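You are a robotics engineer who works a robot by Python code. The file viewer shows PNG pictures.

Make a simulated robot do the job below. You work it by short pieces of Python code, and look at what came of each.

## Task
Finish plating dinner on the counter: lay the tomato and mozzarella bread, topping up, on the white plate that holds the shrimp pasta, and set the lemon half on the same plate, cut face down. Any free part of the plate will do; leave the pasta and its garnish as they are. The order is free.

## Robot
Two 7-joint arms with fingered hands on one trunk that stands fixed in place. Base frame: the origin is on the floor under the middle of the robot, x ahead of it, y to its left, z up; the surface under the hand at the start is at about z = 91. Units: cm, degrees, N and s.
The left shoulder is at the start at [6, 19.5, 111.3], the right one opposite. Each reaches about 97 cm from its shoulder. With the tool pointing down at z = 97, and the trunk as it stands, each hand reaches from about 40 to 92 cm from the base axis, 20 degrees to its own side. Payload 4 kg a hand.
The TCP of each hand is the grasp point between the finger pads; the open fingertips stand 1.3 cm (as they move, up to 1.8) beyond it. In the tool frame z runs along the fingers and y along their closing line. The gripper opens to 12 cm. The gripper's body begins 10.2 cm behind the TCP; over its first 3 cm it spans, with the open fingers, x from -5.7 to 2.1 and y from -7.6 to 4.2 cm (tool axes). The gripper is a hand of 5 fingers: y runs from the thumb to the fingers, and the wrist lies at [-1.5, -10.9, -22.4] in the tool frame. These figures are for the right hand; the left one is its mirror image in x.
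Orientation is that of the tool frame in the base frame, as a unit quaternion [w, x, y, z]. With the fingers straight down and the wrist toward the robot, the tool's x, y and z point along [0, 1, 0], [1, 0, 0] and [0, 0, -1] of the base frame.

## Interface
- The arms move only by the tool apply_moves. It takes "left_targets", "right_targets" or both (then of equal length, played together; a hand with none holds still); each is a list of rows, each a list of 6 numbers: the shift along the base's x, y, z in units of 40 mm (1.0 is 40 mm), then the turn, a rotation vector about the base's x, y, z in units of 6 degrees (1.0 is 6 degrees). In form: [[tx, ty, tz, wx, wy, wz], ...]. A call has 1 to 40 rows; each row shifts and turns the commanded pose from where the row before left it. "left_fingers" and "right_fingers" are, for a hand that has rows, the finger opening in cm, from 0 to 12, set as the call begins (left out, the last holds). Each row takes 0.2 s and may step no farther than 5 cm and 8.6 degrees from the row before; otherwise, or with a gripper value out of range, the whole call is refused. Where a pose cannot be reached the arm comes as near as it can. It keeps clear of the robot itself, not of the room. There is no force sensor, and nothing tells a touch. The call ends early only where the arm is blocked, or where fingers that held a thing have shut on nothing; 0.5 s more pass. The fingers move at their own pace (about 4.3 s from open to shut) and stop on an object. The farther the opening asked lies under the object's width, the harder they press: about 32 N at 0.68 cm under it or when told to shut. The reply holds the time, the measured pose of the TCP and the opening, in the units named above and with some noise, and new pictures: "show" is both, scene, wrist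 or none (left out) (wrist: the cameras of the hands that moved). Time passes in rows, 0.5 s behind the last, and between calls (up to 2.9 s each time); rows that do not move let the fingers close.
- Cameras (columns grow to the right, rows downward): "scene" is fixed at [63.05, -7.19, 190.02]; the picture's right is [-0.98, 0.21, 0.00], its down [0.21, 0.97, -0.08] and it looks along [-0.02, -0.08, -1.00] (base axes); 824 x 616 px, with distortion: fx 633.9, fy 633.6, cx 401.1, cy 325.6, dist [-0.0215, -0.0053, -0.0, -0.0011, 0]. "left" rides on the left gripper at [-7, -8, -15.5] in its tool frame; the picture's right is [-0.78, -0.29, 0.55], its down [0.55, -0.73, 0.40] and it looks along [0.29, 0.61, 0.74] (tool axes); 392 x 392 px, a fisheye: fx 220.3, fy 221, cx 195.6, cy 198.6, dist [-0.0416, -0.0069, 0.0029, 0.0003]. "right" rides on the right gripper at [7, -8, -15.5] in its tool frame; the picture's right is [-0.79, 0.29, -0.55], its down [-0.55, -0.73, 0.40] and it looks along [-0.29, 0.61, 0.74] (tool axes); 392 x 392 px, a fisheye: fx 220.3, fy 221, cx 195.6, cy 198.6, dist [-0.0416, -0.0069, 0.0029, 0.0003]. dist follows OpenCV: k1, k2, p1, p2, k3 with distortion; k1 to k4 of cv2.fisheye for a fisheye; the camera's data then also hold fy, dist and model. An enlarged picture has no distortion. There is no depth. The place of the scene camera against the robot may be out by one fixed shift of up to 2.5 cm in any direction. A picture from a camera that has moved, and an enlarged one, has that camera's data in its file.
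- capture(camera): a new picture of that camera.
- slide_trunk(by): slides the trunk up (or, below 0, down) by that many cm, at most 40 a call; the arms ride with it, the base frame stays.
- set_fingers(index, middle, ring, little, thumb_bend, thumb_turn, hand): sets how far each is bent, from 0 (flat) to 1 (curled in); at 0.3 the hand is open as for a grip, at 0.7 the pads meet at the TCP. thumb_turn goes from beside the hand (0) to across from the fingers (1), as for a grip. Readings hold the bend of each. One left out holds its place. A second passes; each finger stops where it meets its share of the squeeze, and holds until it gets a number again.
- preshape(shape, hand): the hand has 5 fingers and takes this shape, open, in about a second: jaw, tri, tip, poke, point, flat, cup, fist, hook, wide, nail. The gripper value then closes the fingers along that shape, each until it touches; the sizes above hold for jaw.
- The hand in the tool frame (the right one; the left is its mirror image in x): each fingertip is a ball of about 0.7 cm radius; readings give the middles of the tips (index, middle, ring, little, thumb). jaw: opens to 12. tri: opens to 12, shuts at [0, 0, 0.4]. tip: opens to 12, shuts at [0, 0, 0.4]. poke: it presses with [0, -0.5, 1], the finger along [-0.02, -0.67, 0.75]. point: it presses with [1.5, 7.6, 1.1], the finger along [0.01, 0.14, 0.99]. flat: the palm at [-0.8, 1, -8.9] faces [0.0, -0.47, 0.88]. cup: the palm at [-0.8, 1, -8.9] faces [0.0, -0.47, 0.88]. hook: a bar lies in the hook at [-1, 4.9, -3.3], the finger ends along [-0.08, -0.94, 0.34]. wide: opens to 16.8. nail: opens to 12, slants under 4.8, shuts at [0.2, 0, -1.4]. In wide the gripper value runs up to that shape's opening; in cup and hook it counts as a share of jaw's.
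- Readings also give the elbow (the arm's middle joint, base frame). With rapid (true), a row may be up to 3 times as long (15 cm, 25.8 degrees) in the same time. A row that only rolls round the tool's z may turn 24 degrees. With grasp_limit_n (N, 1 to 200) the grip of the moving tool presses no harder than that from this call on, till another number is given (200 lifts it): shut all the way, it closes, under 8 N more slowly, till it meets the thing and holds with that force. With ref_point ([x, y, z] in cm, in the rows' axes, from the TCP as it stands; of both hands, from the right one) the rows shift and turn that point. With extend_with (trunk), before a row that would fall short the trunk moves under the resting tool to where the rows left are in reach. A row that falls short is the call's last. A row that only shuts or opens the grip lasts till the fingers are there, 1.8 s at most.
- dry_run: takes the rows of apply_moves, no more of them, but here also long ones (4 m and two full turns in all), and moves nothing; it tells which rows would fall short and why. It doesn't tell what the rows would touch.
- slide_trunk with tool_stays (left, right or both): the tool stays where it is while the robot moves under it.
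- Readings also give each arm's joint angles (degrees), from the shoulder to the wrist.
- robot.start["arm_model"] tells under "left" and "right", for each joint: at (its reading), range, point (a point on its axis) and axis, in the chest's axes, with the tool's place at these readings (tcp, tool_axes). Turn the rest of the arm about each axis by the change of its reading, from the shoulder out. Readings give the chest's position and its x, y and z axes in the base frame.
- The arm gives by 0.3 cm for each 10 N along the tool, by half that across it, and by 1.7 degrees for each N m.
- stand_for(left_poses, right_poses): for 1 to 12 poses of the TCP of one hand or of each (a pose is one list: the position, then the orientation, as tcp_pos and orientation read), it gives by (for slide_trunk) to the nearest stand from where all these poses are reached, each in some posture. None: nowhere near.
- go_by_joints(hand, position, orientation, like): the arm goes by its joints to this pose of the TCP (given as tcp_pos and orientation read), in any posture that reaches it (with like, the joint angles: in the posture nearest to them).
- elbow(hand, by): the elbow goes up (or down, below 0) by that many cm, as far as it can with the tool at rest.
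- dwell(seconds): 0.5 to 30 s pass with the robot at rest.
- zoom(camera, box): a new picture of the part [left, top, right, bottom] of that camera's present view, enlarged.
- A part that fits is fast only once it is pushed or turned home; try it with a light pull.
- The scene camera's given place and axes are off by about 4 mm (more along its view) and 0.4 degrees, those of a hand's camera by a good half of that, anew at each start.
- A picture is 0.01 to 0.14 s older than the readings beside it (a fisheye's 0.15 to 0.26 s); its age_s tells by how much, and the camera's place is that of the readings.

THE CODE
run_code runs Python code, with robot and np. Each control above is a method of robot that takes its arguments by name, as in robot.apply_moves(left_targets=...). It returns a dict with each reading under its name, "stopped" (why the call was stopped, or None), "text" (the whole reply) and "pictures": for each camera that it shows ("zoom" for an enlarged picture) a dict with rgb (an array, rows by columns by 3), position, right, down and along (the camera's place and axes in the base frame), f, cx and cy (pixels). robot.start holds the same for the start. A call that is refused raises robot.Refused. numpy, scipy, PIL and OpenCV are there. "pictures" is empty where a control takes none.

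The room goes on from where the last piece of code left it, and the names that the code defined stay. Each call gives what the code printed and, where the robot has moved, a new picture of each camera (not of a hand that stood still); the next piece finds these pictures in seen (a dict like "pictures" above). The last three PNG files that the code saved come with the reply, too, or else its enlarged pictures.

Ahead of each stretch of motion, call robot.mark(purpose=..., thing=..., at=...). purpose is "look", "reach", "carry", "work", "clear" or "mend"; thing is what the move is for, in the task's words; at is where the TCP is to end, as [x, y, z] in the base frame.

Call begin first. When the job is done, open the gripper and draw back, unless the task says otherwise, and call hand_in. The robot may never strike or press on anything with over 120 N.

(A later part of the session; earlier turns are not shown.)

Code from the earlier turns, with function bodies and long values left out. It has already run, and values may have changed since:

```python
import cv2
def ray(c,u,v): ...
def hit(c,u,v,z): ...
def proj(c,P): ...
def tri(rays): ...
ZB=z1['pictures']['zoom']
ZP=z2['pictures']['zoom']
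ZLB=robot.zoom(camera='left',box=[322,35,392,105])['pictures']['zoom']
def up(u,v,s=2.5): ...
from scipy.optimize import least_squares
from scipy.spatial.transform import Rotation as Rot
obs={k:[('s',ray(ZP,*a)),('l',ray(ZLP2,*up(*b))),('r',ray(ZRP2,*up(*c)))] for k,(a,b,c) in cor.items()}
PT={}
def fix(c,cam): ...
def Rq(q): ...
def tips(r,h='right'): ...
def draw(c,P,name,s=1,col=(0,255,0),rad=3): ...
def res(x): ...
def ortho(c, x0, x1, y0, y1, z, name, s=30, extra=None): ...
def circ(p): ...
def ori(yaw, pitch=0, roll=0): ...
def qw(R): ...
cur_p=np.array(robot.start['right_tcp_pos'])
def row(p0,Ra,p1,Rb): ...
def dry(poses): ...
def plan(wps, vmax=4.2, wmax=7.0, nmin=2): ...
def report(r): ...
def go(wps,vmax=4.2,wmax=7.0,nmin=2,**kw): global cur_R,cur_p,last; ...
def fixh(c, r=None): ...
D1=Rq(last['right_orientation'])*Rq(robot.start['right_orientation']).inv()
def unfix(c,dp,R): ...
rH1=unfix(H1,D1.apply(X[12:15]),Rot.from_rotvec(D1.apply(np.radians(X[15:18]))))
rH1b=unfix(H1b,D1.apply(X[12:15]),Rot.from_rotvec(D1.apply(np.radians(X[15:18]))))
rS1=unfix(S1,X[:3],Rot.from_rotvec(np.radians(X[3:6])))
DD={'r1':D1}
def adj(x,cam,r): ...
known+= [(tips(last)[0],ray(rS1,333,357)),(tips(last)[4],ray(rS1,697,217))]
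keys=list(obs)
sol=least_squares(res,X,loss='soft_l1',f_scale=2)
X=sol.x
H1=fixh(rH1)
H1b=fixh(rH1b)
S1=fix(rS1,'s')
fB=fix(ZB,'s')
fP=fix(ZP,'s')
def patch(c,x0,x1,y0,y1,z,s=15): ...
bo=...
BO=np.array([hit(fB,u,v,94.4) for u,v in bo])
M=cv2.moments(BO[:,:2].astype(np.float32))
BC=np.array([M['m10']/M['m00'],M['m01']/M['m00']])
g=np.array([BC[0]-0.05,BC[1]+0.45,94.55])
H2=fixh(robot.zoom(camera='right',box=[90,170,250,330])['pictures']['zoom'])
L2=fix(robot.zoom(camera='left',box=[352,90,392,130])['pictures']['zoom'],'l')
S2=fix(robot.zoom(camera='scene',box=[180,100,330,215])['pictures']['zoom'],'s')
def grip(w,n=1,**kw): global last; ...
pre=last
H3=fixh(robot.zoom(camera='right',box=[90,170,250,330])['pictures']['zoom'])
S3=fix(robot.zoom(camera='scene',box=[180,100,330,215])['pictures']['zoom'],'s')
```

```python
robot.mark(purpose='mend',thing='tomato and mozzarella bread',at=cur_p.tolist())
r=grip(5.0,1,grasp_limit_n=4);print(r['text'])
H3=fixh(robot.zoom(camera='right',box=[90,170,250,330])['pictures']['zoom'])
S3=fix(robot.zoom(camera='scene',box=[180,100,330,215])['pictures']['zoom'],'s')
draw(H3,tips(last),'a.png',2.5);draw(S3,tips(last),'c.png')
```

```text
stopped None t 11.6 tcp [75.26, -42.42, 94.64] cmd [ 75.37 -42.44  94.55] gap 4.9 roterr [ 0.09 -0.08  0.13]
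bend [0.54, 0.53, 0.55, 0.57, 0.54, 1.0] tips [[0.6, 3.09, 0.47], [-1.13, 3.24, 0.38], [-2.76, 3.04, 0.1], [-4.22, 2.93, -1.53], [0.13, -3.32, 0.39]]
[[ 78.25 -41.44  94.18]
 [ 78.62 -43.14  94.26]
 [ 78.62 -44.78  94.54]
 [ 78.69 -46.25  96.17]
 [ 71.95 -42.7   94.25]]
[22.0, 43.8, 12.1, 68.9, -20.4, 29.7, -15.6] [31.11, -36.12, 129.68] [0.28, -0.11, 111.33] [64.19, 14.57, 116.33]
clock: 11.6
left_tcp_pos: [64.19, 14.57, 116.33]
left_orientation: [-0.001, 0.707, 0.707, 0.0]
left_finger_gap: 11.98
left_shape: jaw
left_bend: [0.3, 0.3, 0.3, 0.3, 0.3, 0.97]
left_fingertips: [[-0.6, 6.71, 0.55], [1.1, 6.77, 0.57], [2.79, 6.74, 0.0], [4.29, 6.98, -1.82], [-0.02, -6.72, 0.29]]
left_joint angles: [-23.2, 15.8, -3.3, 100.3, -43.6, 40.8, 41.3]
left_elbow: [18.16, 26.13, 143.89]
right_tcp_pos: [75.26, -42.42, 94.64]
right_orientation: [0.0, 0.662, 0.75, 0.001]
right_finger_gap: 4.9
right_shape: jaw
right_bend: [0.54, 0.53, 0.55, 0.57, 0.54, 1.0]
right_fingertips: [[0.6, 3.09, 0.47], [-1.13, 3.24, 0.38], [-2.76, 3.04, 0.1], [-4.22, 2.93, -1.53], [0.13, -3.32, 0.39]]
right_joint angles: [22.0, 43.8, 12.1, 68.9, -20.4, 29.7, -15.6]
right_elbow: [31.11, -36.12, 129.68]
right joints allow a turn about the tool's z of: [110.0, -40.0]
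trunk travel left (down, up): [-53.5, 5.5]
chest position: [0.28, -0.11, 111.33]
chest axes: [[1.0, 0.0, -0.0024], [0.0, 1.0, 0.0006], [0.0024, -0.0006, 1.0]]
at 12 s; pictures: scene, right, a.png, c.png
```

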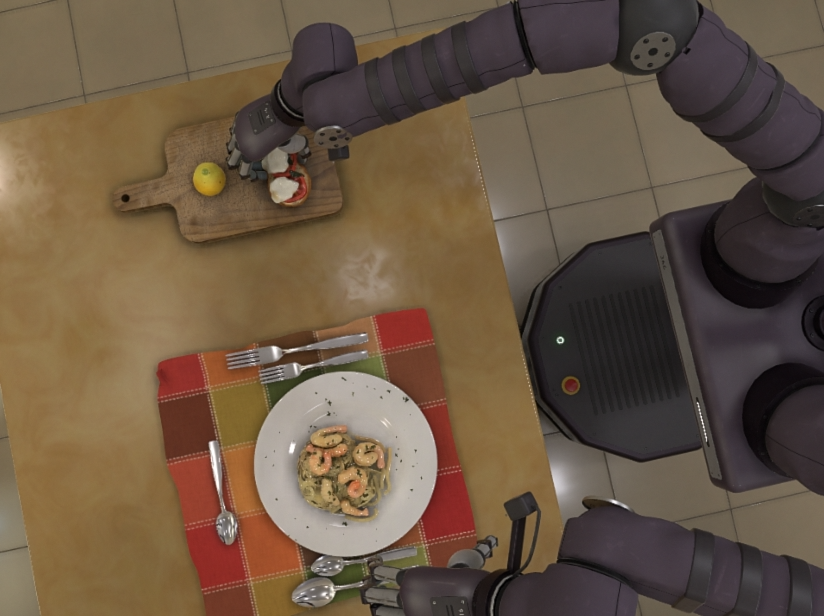

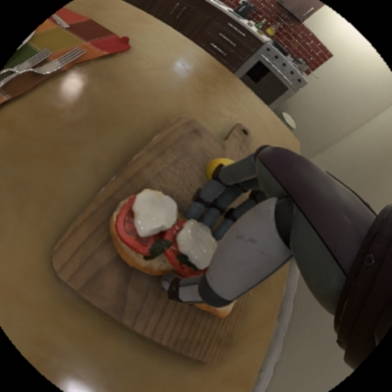

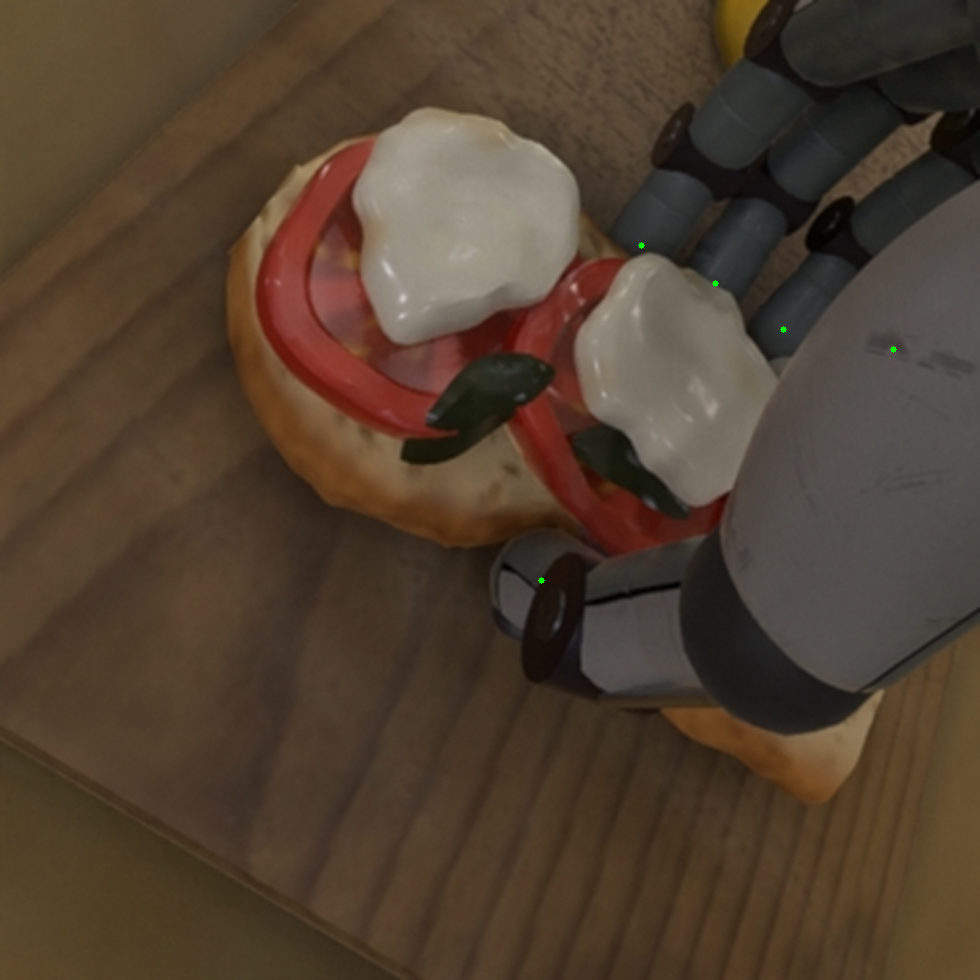

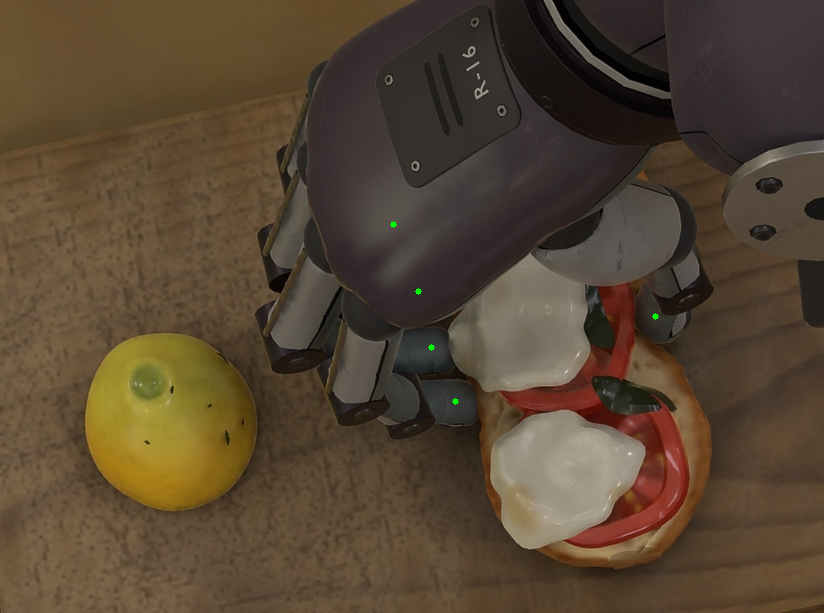

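```python
rim=np.array([hit(fP,u,v,93.75) for u,v in [(160,315),(415,59),(668,315),(415,574),(235,135),(594,135),(594,497),(234,497)]]);PC,PR=circ(rim);print(PC,PR)
Brel=ori(7).inv().apply(BO-np.array(last['right_tcp_pos']))+[0,-0.3,0]
def show_place(p,yaw,name):
    R=ori(yaw);p=np.array(p);ex=[R.apply(Brel)+p]
    for t in [[0.6,4.4,0],[-1.1,4.4,0],[-2.7,4.5,0],[-4.2,4.6,0],[0,-4.5,0]]:
        c=R.apply(t)+p;ex.append([c+0.7*np.array([np.cos(a),np.sin(a),0]) for a in np.linspace(0,6.28,16)])
    ex.append([np.array([82,-2.8,0])+2.55*np.array([np.cos(a),np.sin(a),0]) for a in np.linspace(0,6.28,24)])
    print(np.linalg.norm(ex[0][:,:2]-PC,axis=1))
    ortho(fP,58,92,-14,22,93,name,26,ex)
yaw=51;n=np.array([np.cos(np.radians(yaw)),np.sin(np.radians(yaw))]);t=np.array([-n[1],n[0]])
bp=np.r_[PC-9.0*n+0.9*t,94.6];print(bp)
show_place(bp,yaw,'c.png')
robot.mark(purpose='carry',thing='tomato and mozzarella bread',at=bp.tolist())
r=go([(cur_p+[0,0,2.5],ori(7)),(cur_p+[-0.3,2,5.5],ori(9))],vmax=1.8)
H4=fixh(robot.zoom(camera='right',box=[90,170,250,330])['pictures']['zoom'])
L4=fix(robot.zoom(camera='left',box=[362,60,392,90])['pictures']['zoom'],'l')
draw(H4,tips(last),'a.png',2.5);draw(L4,tips(last),'b.png',2.5)
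```

```text
[74.56  4.86] 13.871087138039982
[68.19 -1.57 94.6 ]
[ 8.32  7.21  6.32  5.97  5.99  6.79  7.78  9.36 10.86 12.17 12.95 13.48
 13.65 13.23 12.58 12.87 13.23 13.81 13.39 10.79]
stopped None t 13.3 tcp [74.88, -40.46, 100.02] cmd [ 75.07 -40.44 100.05] gap 4.9 roterr [0.24 0.1  0.17]
bend [0.54, 0.53, 0.55, 0.57, 0.53, 1.0] tips [[0.6, 3.09, 0.47], [-1.02, 3.24, 0.44], [-2.7, 2.88, 0.1], [-4.22, 2.93, -1.53], [0.06, -3.45, 0.44]]
[[ 77.83 -39.37  99.55]
 [ 78.24 -40.95  99.57]
 [ 78.15 -42.67  99.91]
 [ 78.45 -44.17 101.53]
 [ 71.46 -40.95  99.58]]
[19.8, 39.4, 13.3, 69.1, -20.0, 34.8, -15.4] [29.97, -35.59, 131.87] [0.28, -0.11, 111.32] [64.19, 14.57, 116.33]
at 13 s; pictures: scene, right, c.png, a.png, b.png
```

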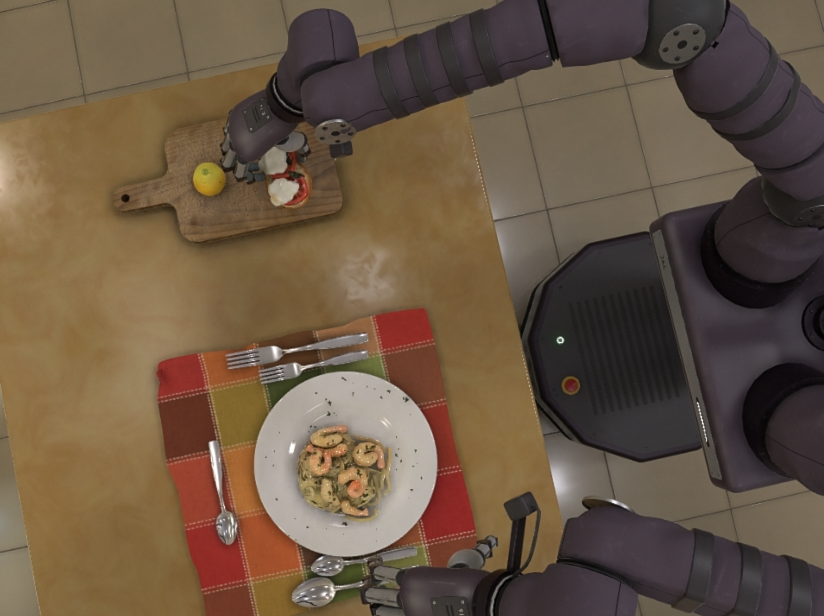

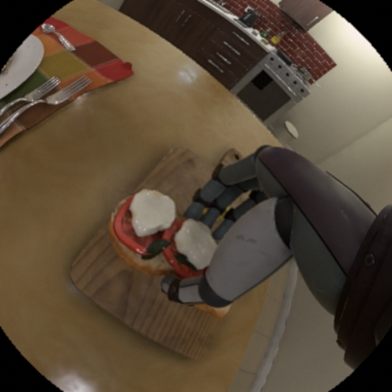

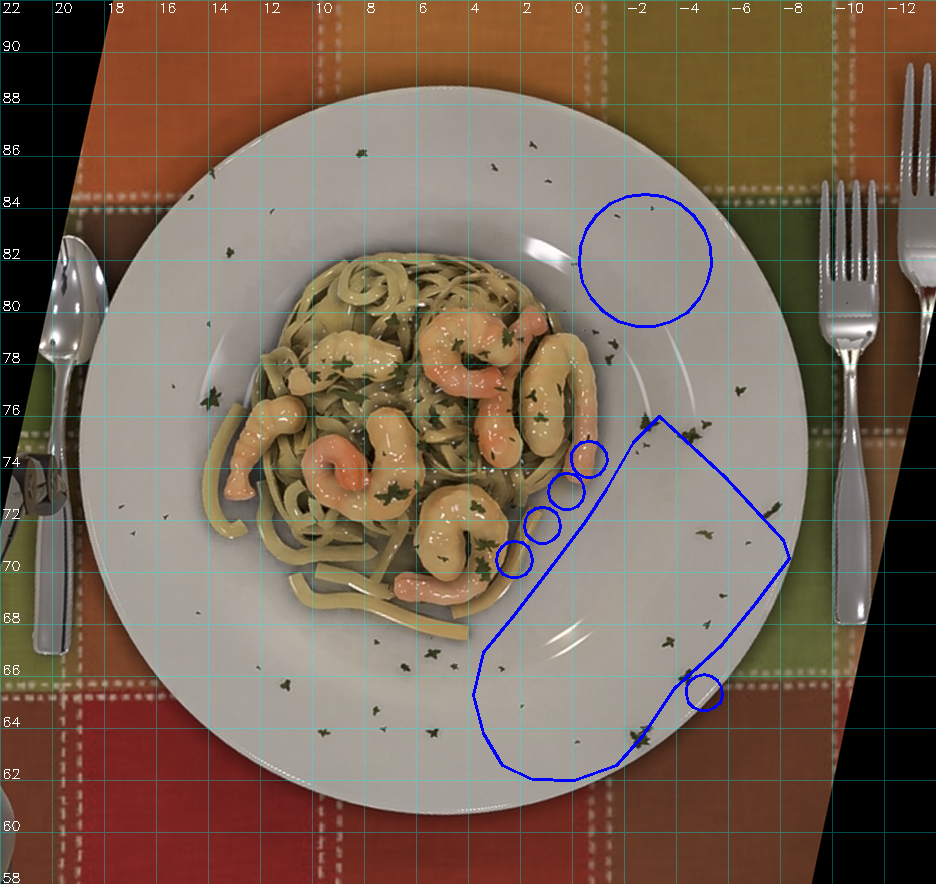

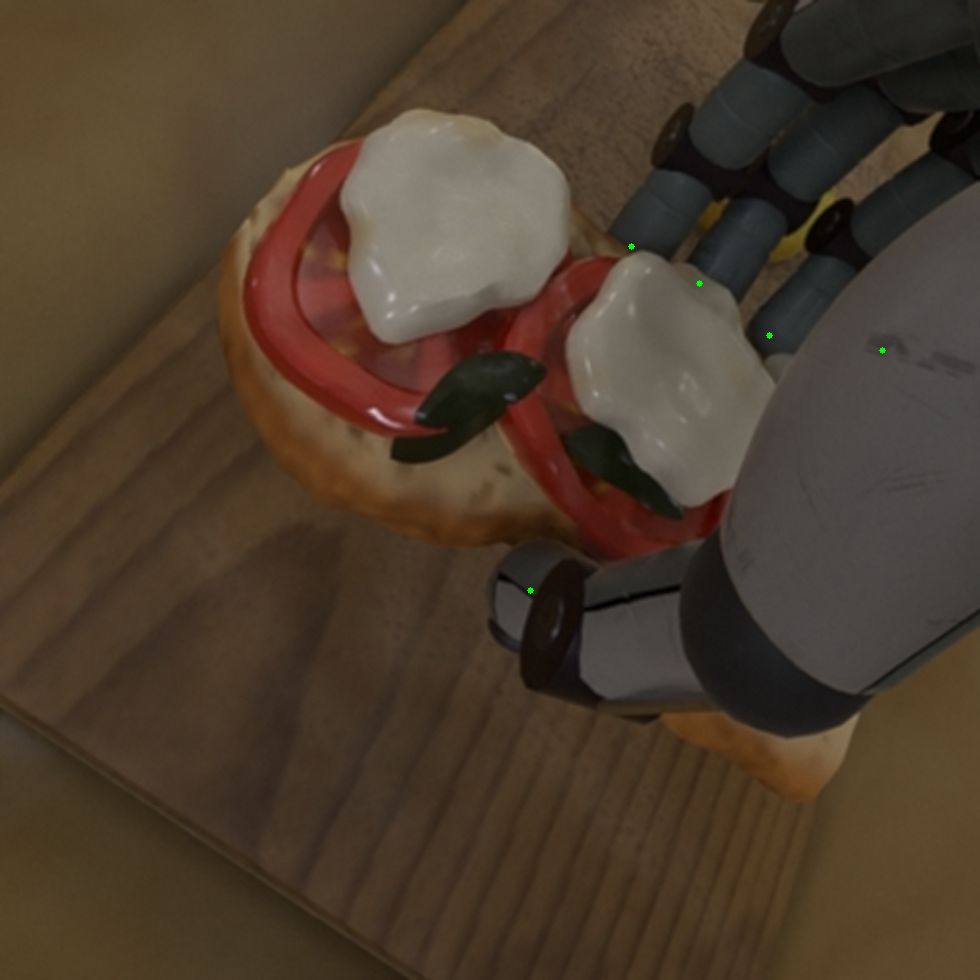

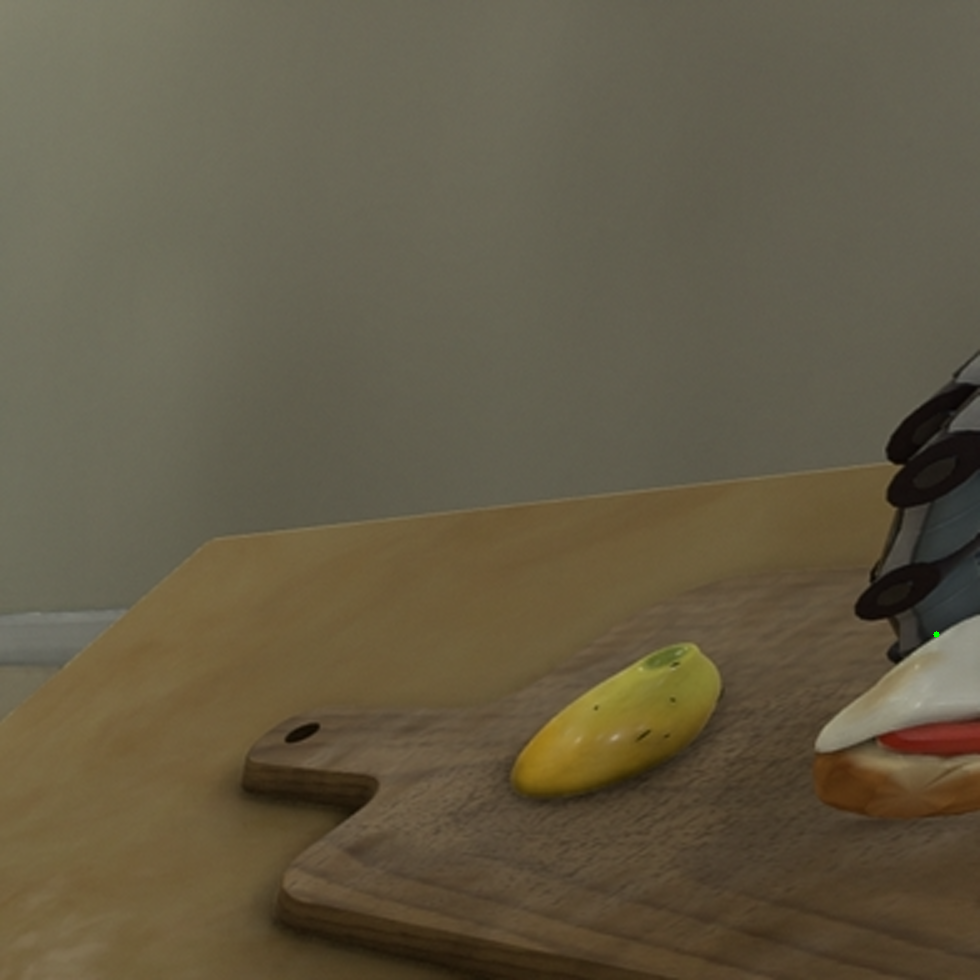

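```python
yaw=55;n=np.array([np.cos(np.radians(yaw)),np.sin(np.radians(yaw))]);t=np.array([-n[1],n[0]])
bp=np.r_[PC-9.1*n+0.75*t,94.75];print(bp)
RB=ori(yaw,-7)
wps=[([73,-29,101.5],ori(22,-1)),(np.r_[bp[:2]+[0.6,-5],101],ori(50,-6)),(bp+[0,0,2.8],RB)]
rows,Q=plan(wps,3.5,6);print(len(rows),robot.dry_run(right_targets=rows.tolist())['text'])
robot.mark(purpose='carry',thing='tomato and mozzarella bread',at=bp.tolist())
r=go(wps,3.5,6)
def views(lb=[260,130,392,262],sb=[290,345,450,465],hb=[70,140,250,320]):
    global Hc,Lc,Sc
    Hc=fixh(robot.zoom(camera='right',box=hb)['pictures']['zoom'])
    Lc=fix(robot.zoom(camera='left',box=lb)['pictures']['zoom'],'l')
    Sc=fix(robot.zoom(camera='scene',box=sb)['pictures']['zoom'],'s')
    draw(Hc,tips(last),'a.png',2.5);draw(Lc,tips(last),'b.png',2.5);draw(Sc,tips(last),'c.png')
views()
```

```text
[68.72 -2.17 94.75]
16 every row is in reach
right fingertips at the last pose, as now bent (base frame): [[69.8, 0.7, 96.8], [71.3, -0.2, 96.9], [72.5, -1.3, 97.2], [73.8, -2.0, 98.8], [66.5, -5.0, 97.7]]
stopped None t 17.9 tcp [68.61, -2.22, 97.7] cmd [68.72 -2.17 97.55] gap 4.92 roterr [ 0.27 -0.01  0.01]
bend [0.54, 0.53, 0.55, 0.57, 0.53, 1.0] tips [[0.6, 3.09, 0.47], [-1.02, 3.24, 0.44], [-2.7, 2.88, 0.1], [-4.22, 2.93, -1.53], [0.06, -3.45, 0.44]]
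[[69.84  0.59 96.87]
 [71.26 -0.21 96.88]
 [72.45 -1.43 97.25]
 [73.84 -2.11 98.86]
 [66.57 -5.03 97.67]]
[-2.5, 46.0, 23.9, 81.5, -26.6, 39.8, -22.7] [33.56, -24.4, 132.88] [0.32, -0.01, 111.04] [64.23, 14.74, 116.48]
at 18 s; pictures: scene, right, a.png, b.png, c.png
```

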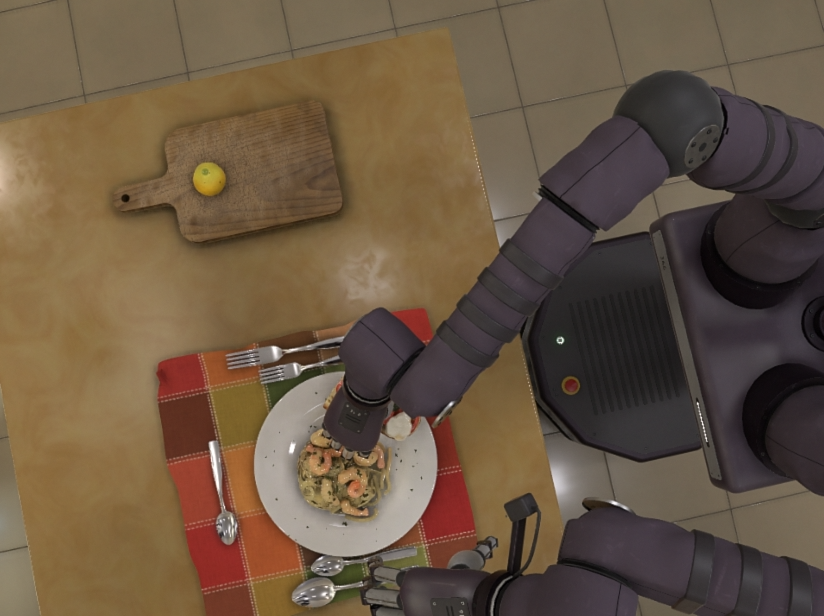

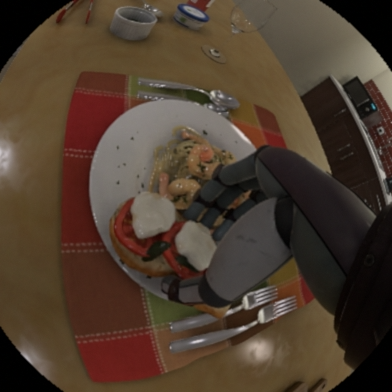

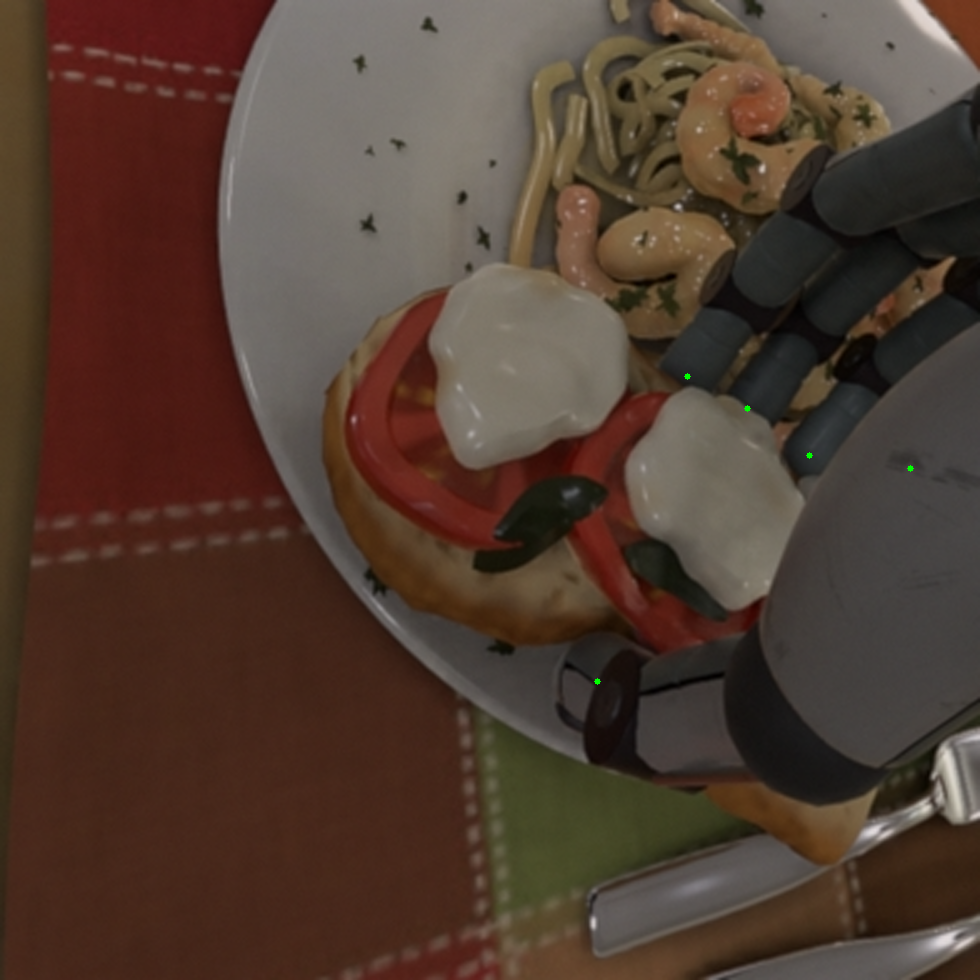

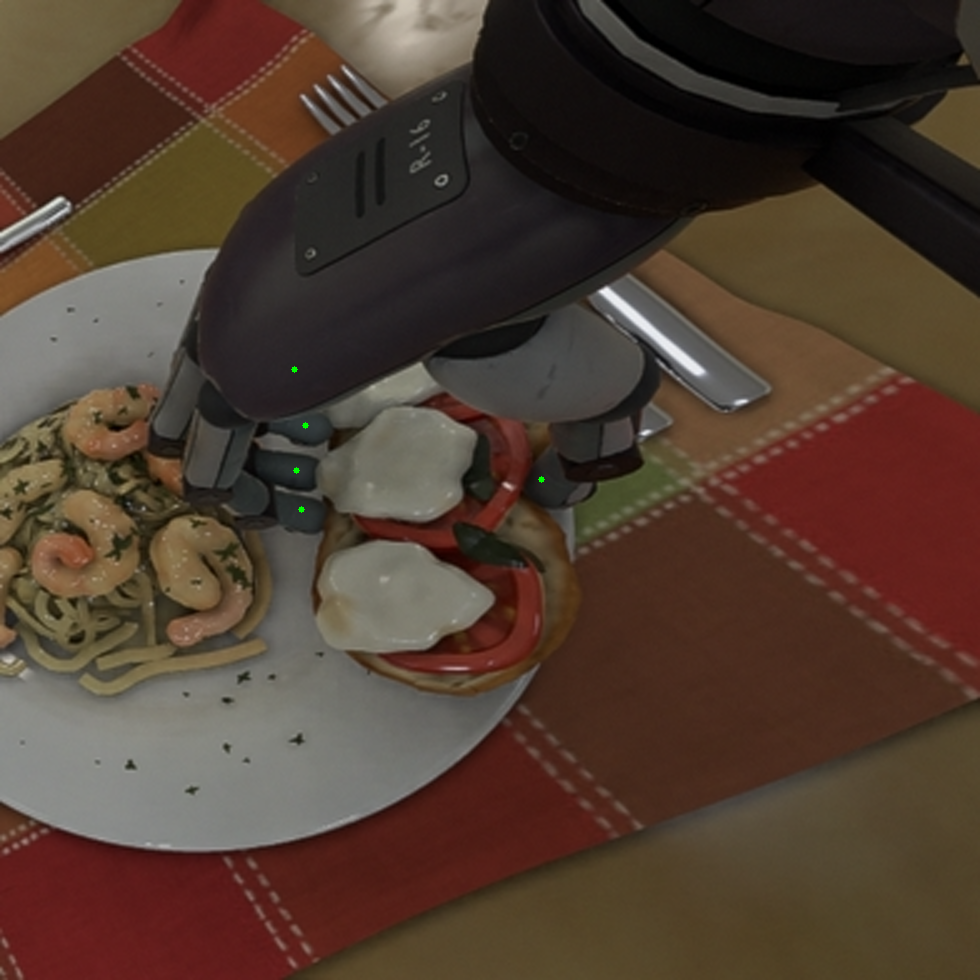

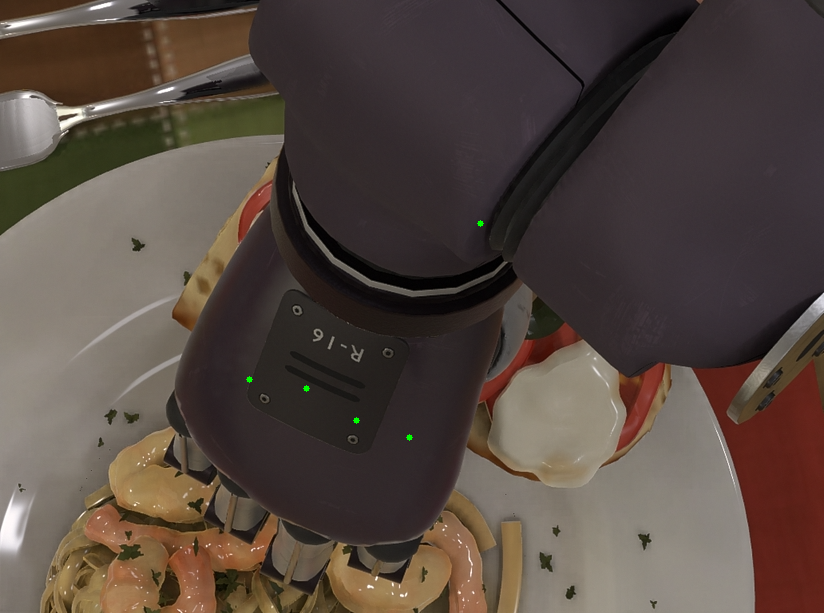

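```python
for k,uv in dict(A=(375,582),B=(500,648),P=(368,224),Q=(398,144),O=(462,197),matx=(487,935)).items():
    rs=[adj(X,c,r) for c,r in obs[k]]
    print(k,PT[k],tri(rs+[ray(Hc,*up(*uv))]),hit(Hc,*up(*uv),PT[k][2])-PT[k])
for k,a,b in [('leaf1',(607,491),(455,526)),('stem',(474,563),(541,570)),('moz',(470,467),(494,599))]:
    P,e=tri([ray(Hc,*up(*a)),ray(Lc,*up(*b))]);print(k,P,e,Rq(last['right_orientation']).inv().apply(P-last['right_tcp_pos']),ori(7).inv().apply(PT[k]-pre['right_tcp_pos']))
for uv,z in [((174,315),97.3),((278,158),98),((671,385),98),((590,478),97.4),((472,448),97.3)]:
    P=hit(Sc,*uv,z);print(P,np.linalg.norm(P[:2]-PC))
P=hit(Hc,*up(828,864),97.3);print(P,np.linalg.norm(P[:2]-PC))
P=hit(Lc,*up(580,600),97.7);print(P,np.linalg.norm(P[:2]-PC))
```

```text
A [63.64 -2.67 93.75] (array([63.66, -2.67, 93.75]), [np.float64(0.03776152402192818), np.float64(0.04701272058891103), np.float64(0.05012404709750274), np.float64(0.05658960559486009)]) [0.08 0.   0.  ]
B [65.92 -4.39 93.72] (array([65.97, -4.39, 93.74]), [np.float64(0.05869613631531136), np.float64(0.06551782771621108), np.float64(0.07519646381546816), np.float64(0.17068412376211337)]) [0.24 0.01 0.  ]
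P [63.81  5.31 93.37] (array([63.89,  5.31, 93.35]), [np.float64(0.07863651325565767), np.float64(0.08940366210610966), np.float64(0.058781400592830796), np.float64(0.2141240369008428)]) [ 0.29 -0.04  0.  ]
Q [64.66  7.52 93.23] (array([64.74,  7.51, 93.21]), [np.float64(0.07337156471019793), np.float64(0.062252869098553654), np.float64(0.0861935604079684), np.float64(0.2093954540790961)]) [ 0.28 -0.06  0.  ]
O [66.3   6.47 92.66] (array([66.37,  6.46, 92.66]), [np.float64(0.07371389716030217), np.float64(0.06611736500318482), np.float64(0.07740444345010719), np.float64(0.21020511367871514)]) [ 0.28 -0.06  0.  ]
matx [ 65.97 -10.45  91.52] (array([ 66.02, -10.39,  91.42]), [np.float64(0.12140924258495414), np.float64(0.1596533293215006), np.float64(0.26446642734095793), np.float64(0.19989700282024342)]) [0.05 0.29 0.  ]
leaf1 [66.15 -1.85 99.55] [np.float64(0.19663761167505028), np.float64(0.19663761167506424)] [ 2.23 -1.32 -1.7 ] [ 1.95 -0.7  -1.55]
stem [64.03 -2.72 98.92] [np.float64(0.15722626006665244), np.float64(0.15722626006665563)] [ 3.47 -3.16 -0.85] [ 3.39 -2.7  -1.03]
moz [63.93 -1.21 99.16] [np.float64(0.2477076954893262), np.float64(0.2477076954893301)] [ 4.42 -2.02 -1.22] [ 4.27 -1.41 -1.1 ]
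[75.74 -4.26 97.3 ] 9.19581192399859
[71.84 -8.05 98.  ] 13.19128278844155
[62.15  0.62 98.  ] 13.10679222446858
[64.97  2.77 97.4 ] 9.806811471029745
[68.12  1.24 97.3 ] 7.38448743204476
[71.05 -9.27 97.3 ] 14.555106582627479
[62.92 -3.17 97.7 ] 14.137995200304001
at 18 s; pictures: none, as the robot has not moved
```

```python
bp=np.r_[PC+[0.15,0]-8.8*n+0.8*t,94.68]
robot.mark(purpose='carry',thing='tomato and mozzarella bread',at=bp.tolist())
Hprev=Hc
r=go([(bp,RB)],1.0,6)
views()
```

```text
stopped None t 19.5 tcp [68.91, -1.75, 94.82] cmd [69.   -1.89 94.68] gap 4.92 roterr [ 0.27 -0.01  0.01]
bend [0.54, 0.53, 0.55, 0.57, 0.53, 1.0] tips [[0.6, 3.09, 0.47], [-1.09, 3.21, 0.43], [-2.7, 2.88, 0.1], [-4.22, 2.93, -1.53], [0.06, -3.45, 0.44]]
[[70.14  1.06 93.99]
 [71.6   0.2  94.01]
 [72.75 -0.96 94.37]
 [74.14 -1.64 95.98]
 [66.87 -4.56 94.79]]
[-2.5, 48.4, 22.7, 81.9, -27.3, 36.9, -22.7] [34.59, -23.96, 131.83] [0.32, -0.01, 111.04] [64.22, 14.75, 116.49]
at 21 s; pictures: scene, right, a.png, b.png, c.png
```

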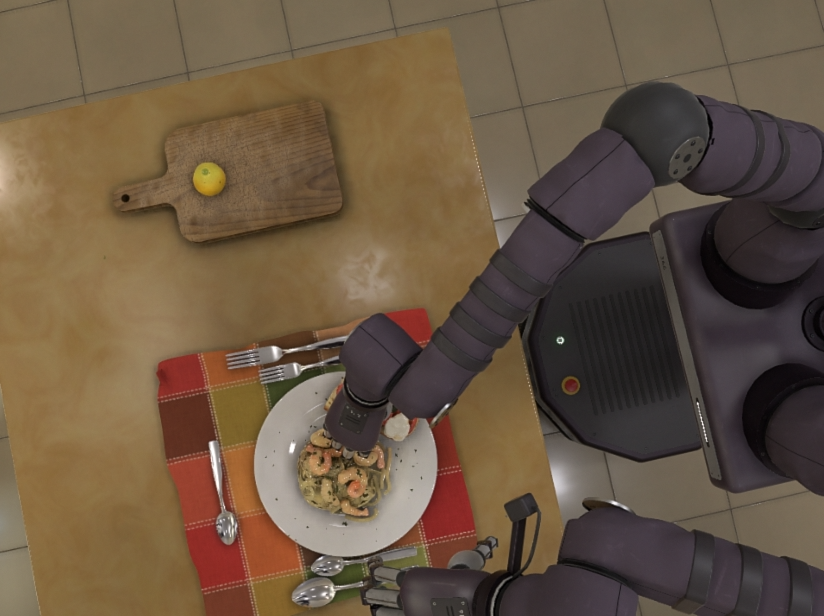

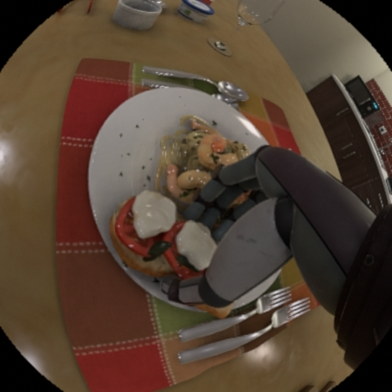

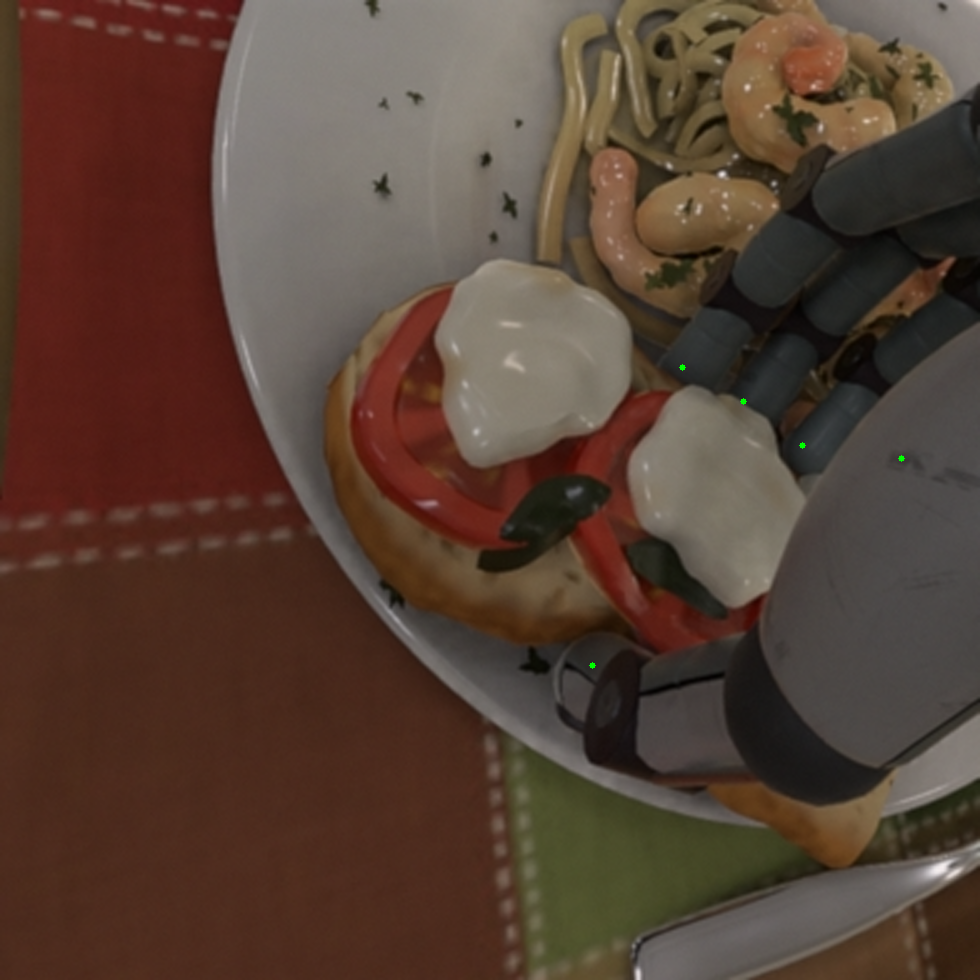

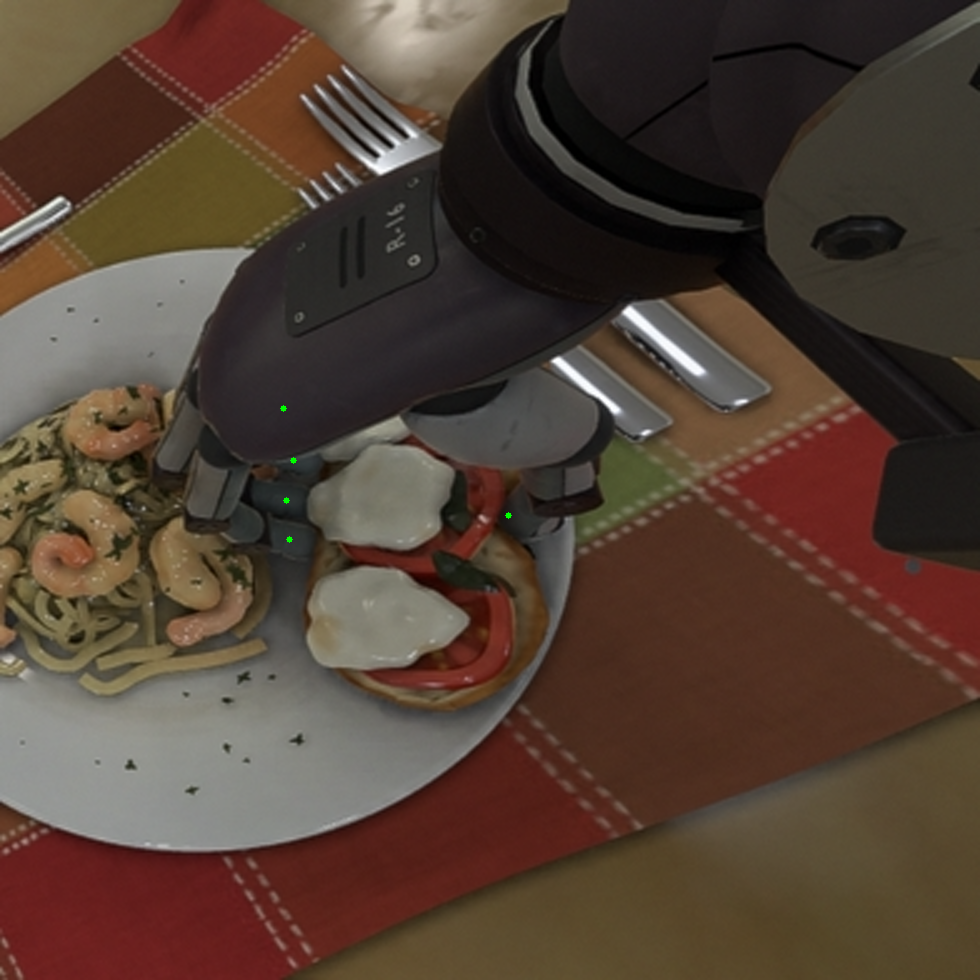

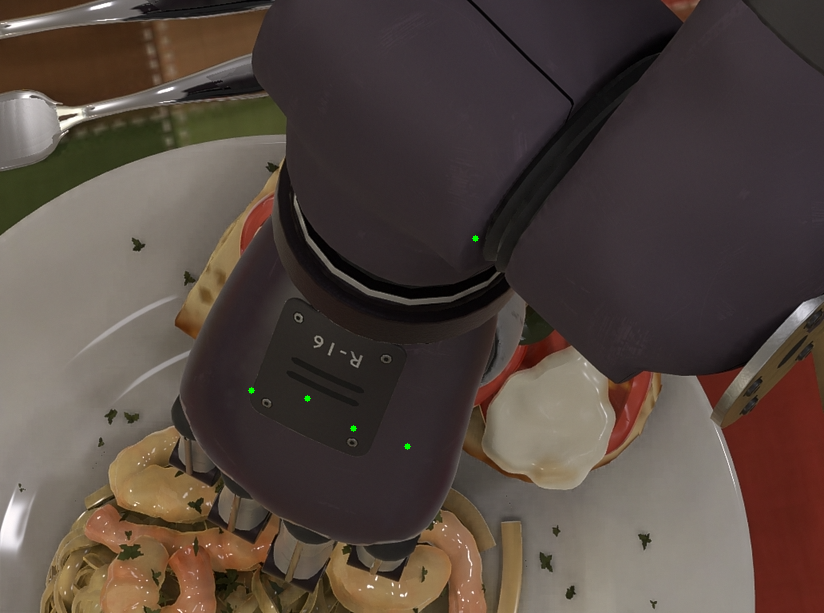

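```python
robot.mark(purpose='clear',thing='tomato and mozzarella bread',at=(bp+[0,0,7]).tolist())
r=go([(cur_p+np.r_[-0.35*n,0.1],RB)],1.0,6,nmin=4,right_fingers=7.6)
views()
```

```text
stopped None t 24.1 tcp [68.73, -2.17, 94.87] cmd [68.8  -2.18 94.78] gap 7.63 roterr [ 0.27 -0.01  0.01]
bend [0.45, 0.45, 0.45, 0.45, 0.44, 1.0] tips [[0.67, 4.52, 0.52], [-1.09, 4.5, 0.51], [-2.81, 4.54, -0.02], [-4.28, 4.95, -1.52], [-0.06, -4.59, 0.31]]
[[70.72  1.84 93.82]
 [72.15  0.82 93.83]
 [73.62 -0.09 94.35]
 [75.16 -0.45 95.78]
 [66.14 -5.97 95.1 ]]
[-2.2, 48.0, 22.7, 82.5, -27.2, 36.7, -23.0] [34.6, -24.53, 132.01] [0.32, -0.01, 111.04] [64.23, 14.75, 116.49]
at 26 s; pictures: scene, right, a.png, b.png, c.png
```

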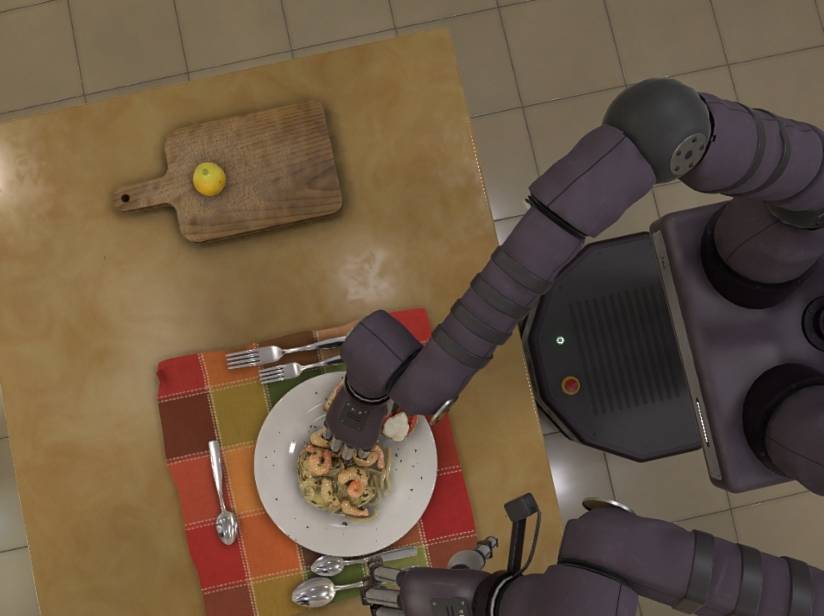

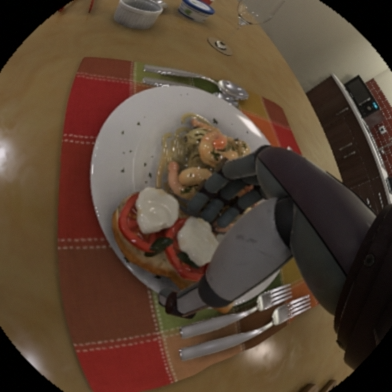

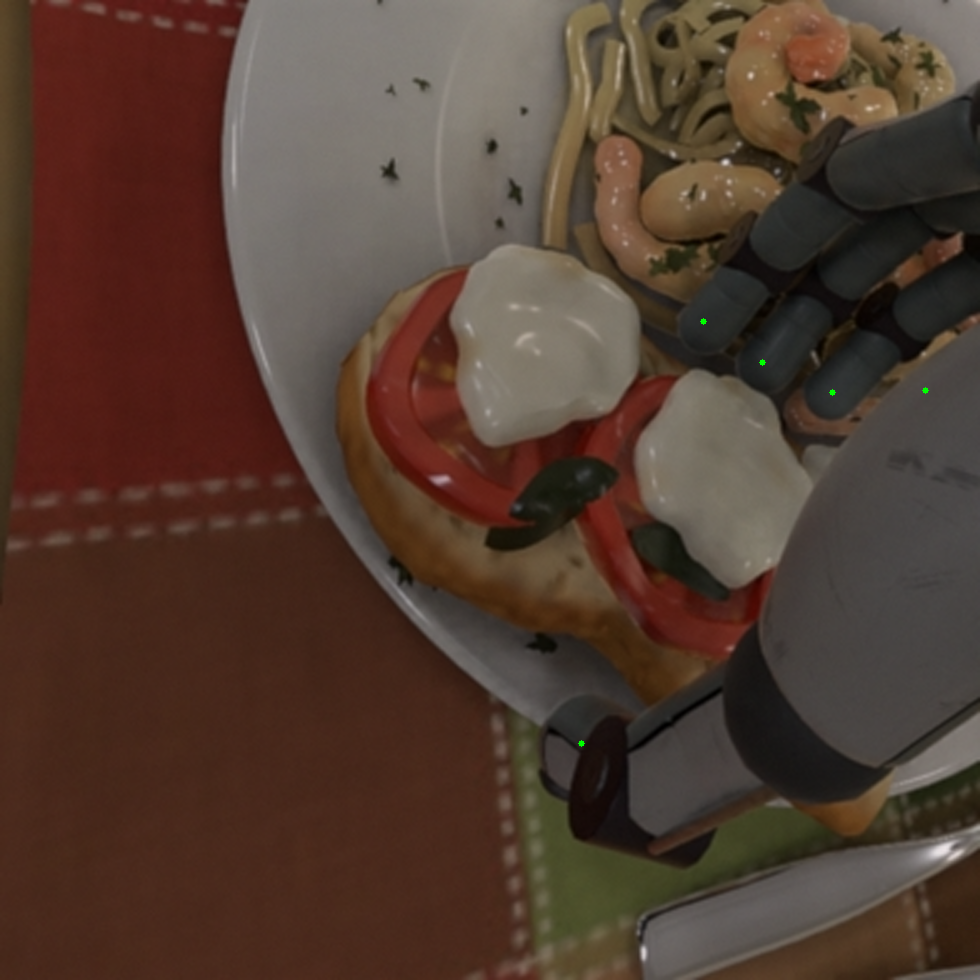

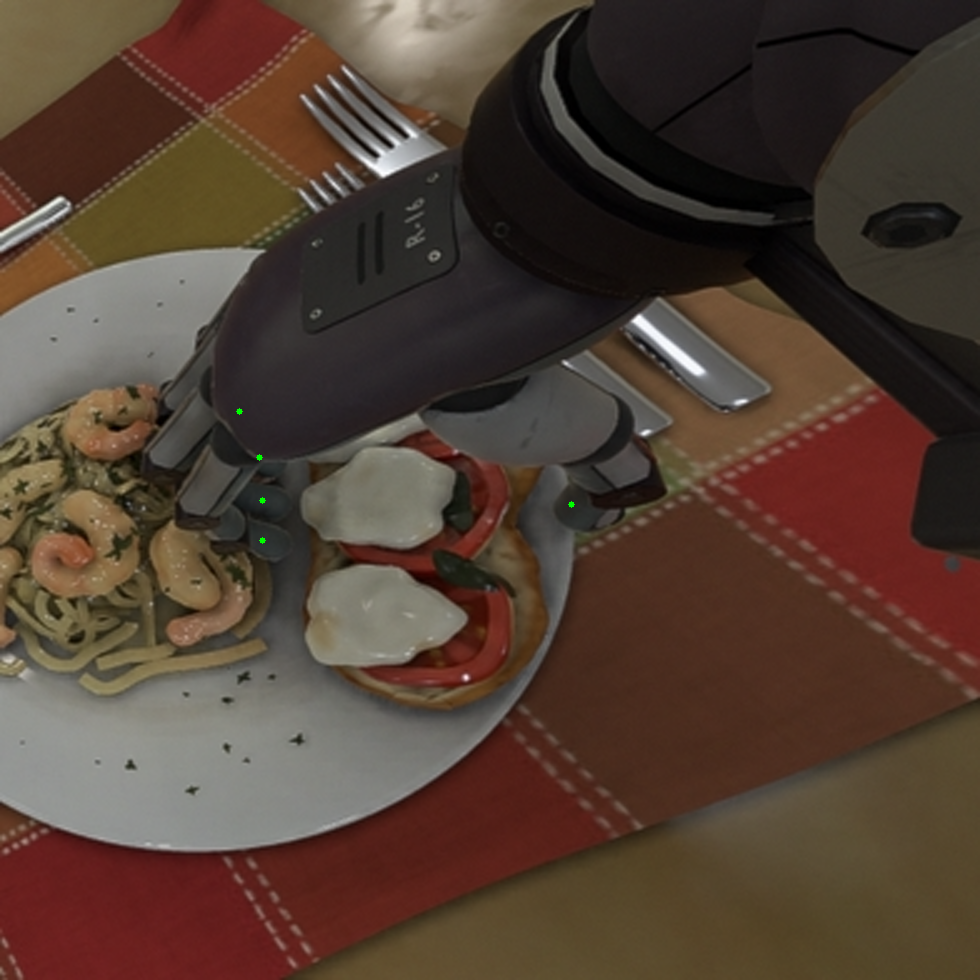

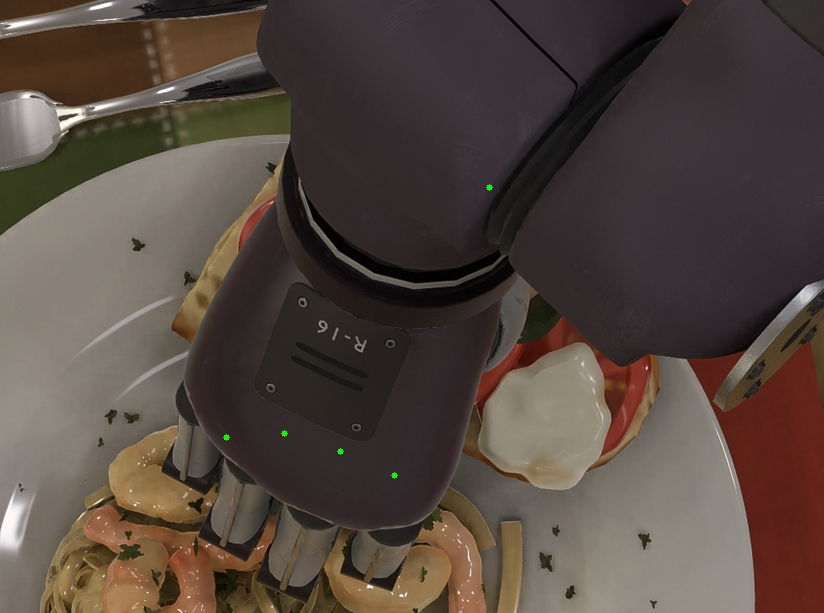

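```python
lem=np.array([hit(fB,u,v,93.5) for u,v in [(122,392),(195,464),(263,392),(243,441),(143,441),(250,352)]]);LC,LR=circ(lem);print(LC,LR)
RL=ori(-17,5.5)
lg=np.r_[LC,94.75]+RL.apply([0.2,0,0]);print(lg)
up1=cur_p+RB.apply([0,0,-4.5])
wps=[(up1,RB),(up1+[1.5,-3,3.0],ori(50,-6)),([83,-34,102],ori(-3,5)),(lg+[-0.2,0,4.2],ori(-17,7))]
rows,Q=plan(wps,4.0,7);print(len(rows),Q[:6,:3])
print(dry(wps+[(lg,RL)]))
```

```text
[ 86.71 -42.67] 2.5434296653523187
[ 86.77 -42.48  94.75]
17 [[ 68.8   -2.18  94.78]
 [ 68.81  -2.04  95.39]
 [ 68.89  -1.8   97.09]
 [ 69.16  -1.75  99.48]
 [ 70.43  -4.34 102.18]
 [ 71.78  -7.24 102.24]]
every row is in reach
right fingertips at the last pose, as now bent (base frame): [[91.2, -43.2, 94.8], [90.7, -44.8, 94.8], [90.1, -46.4, 95.3], [89.9, -47.9, 96.8], [82.3, -41.2, 94.1]]
at 28 s; pictures: scene
```

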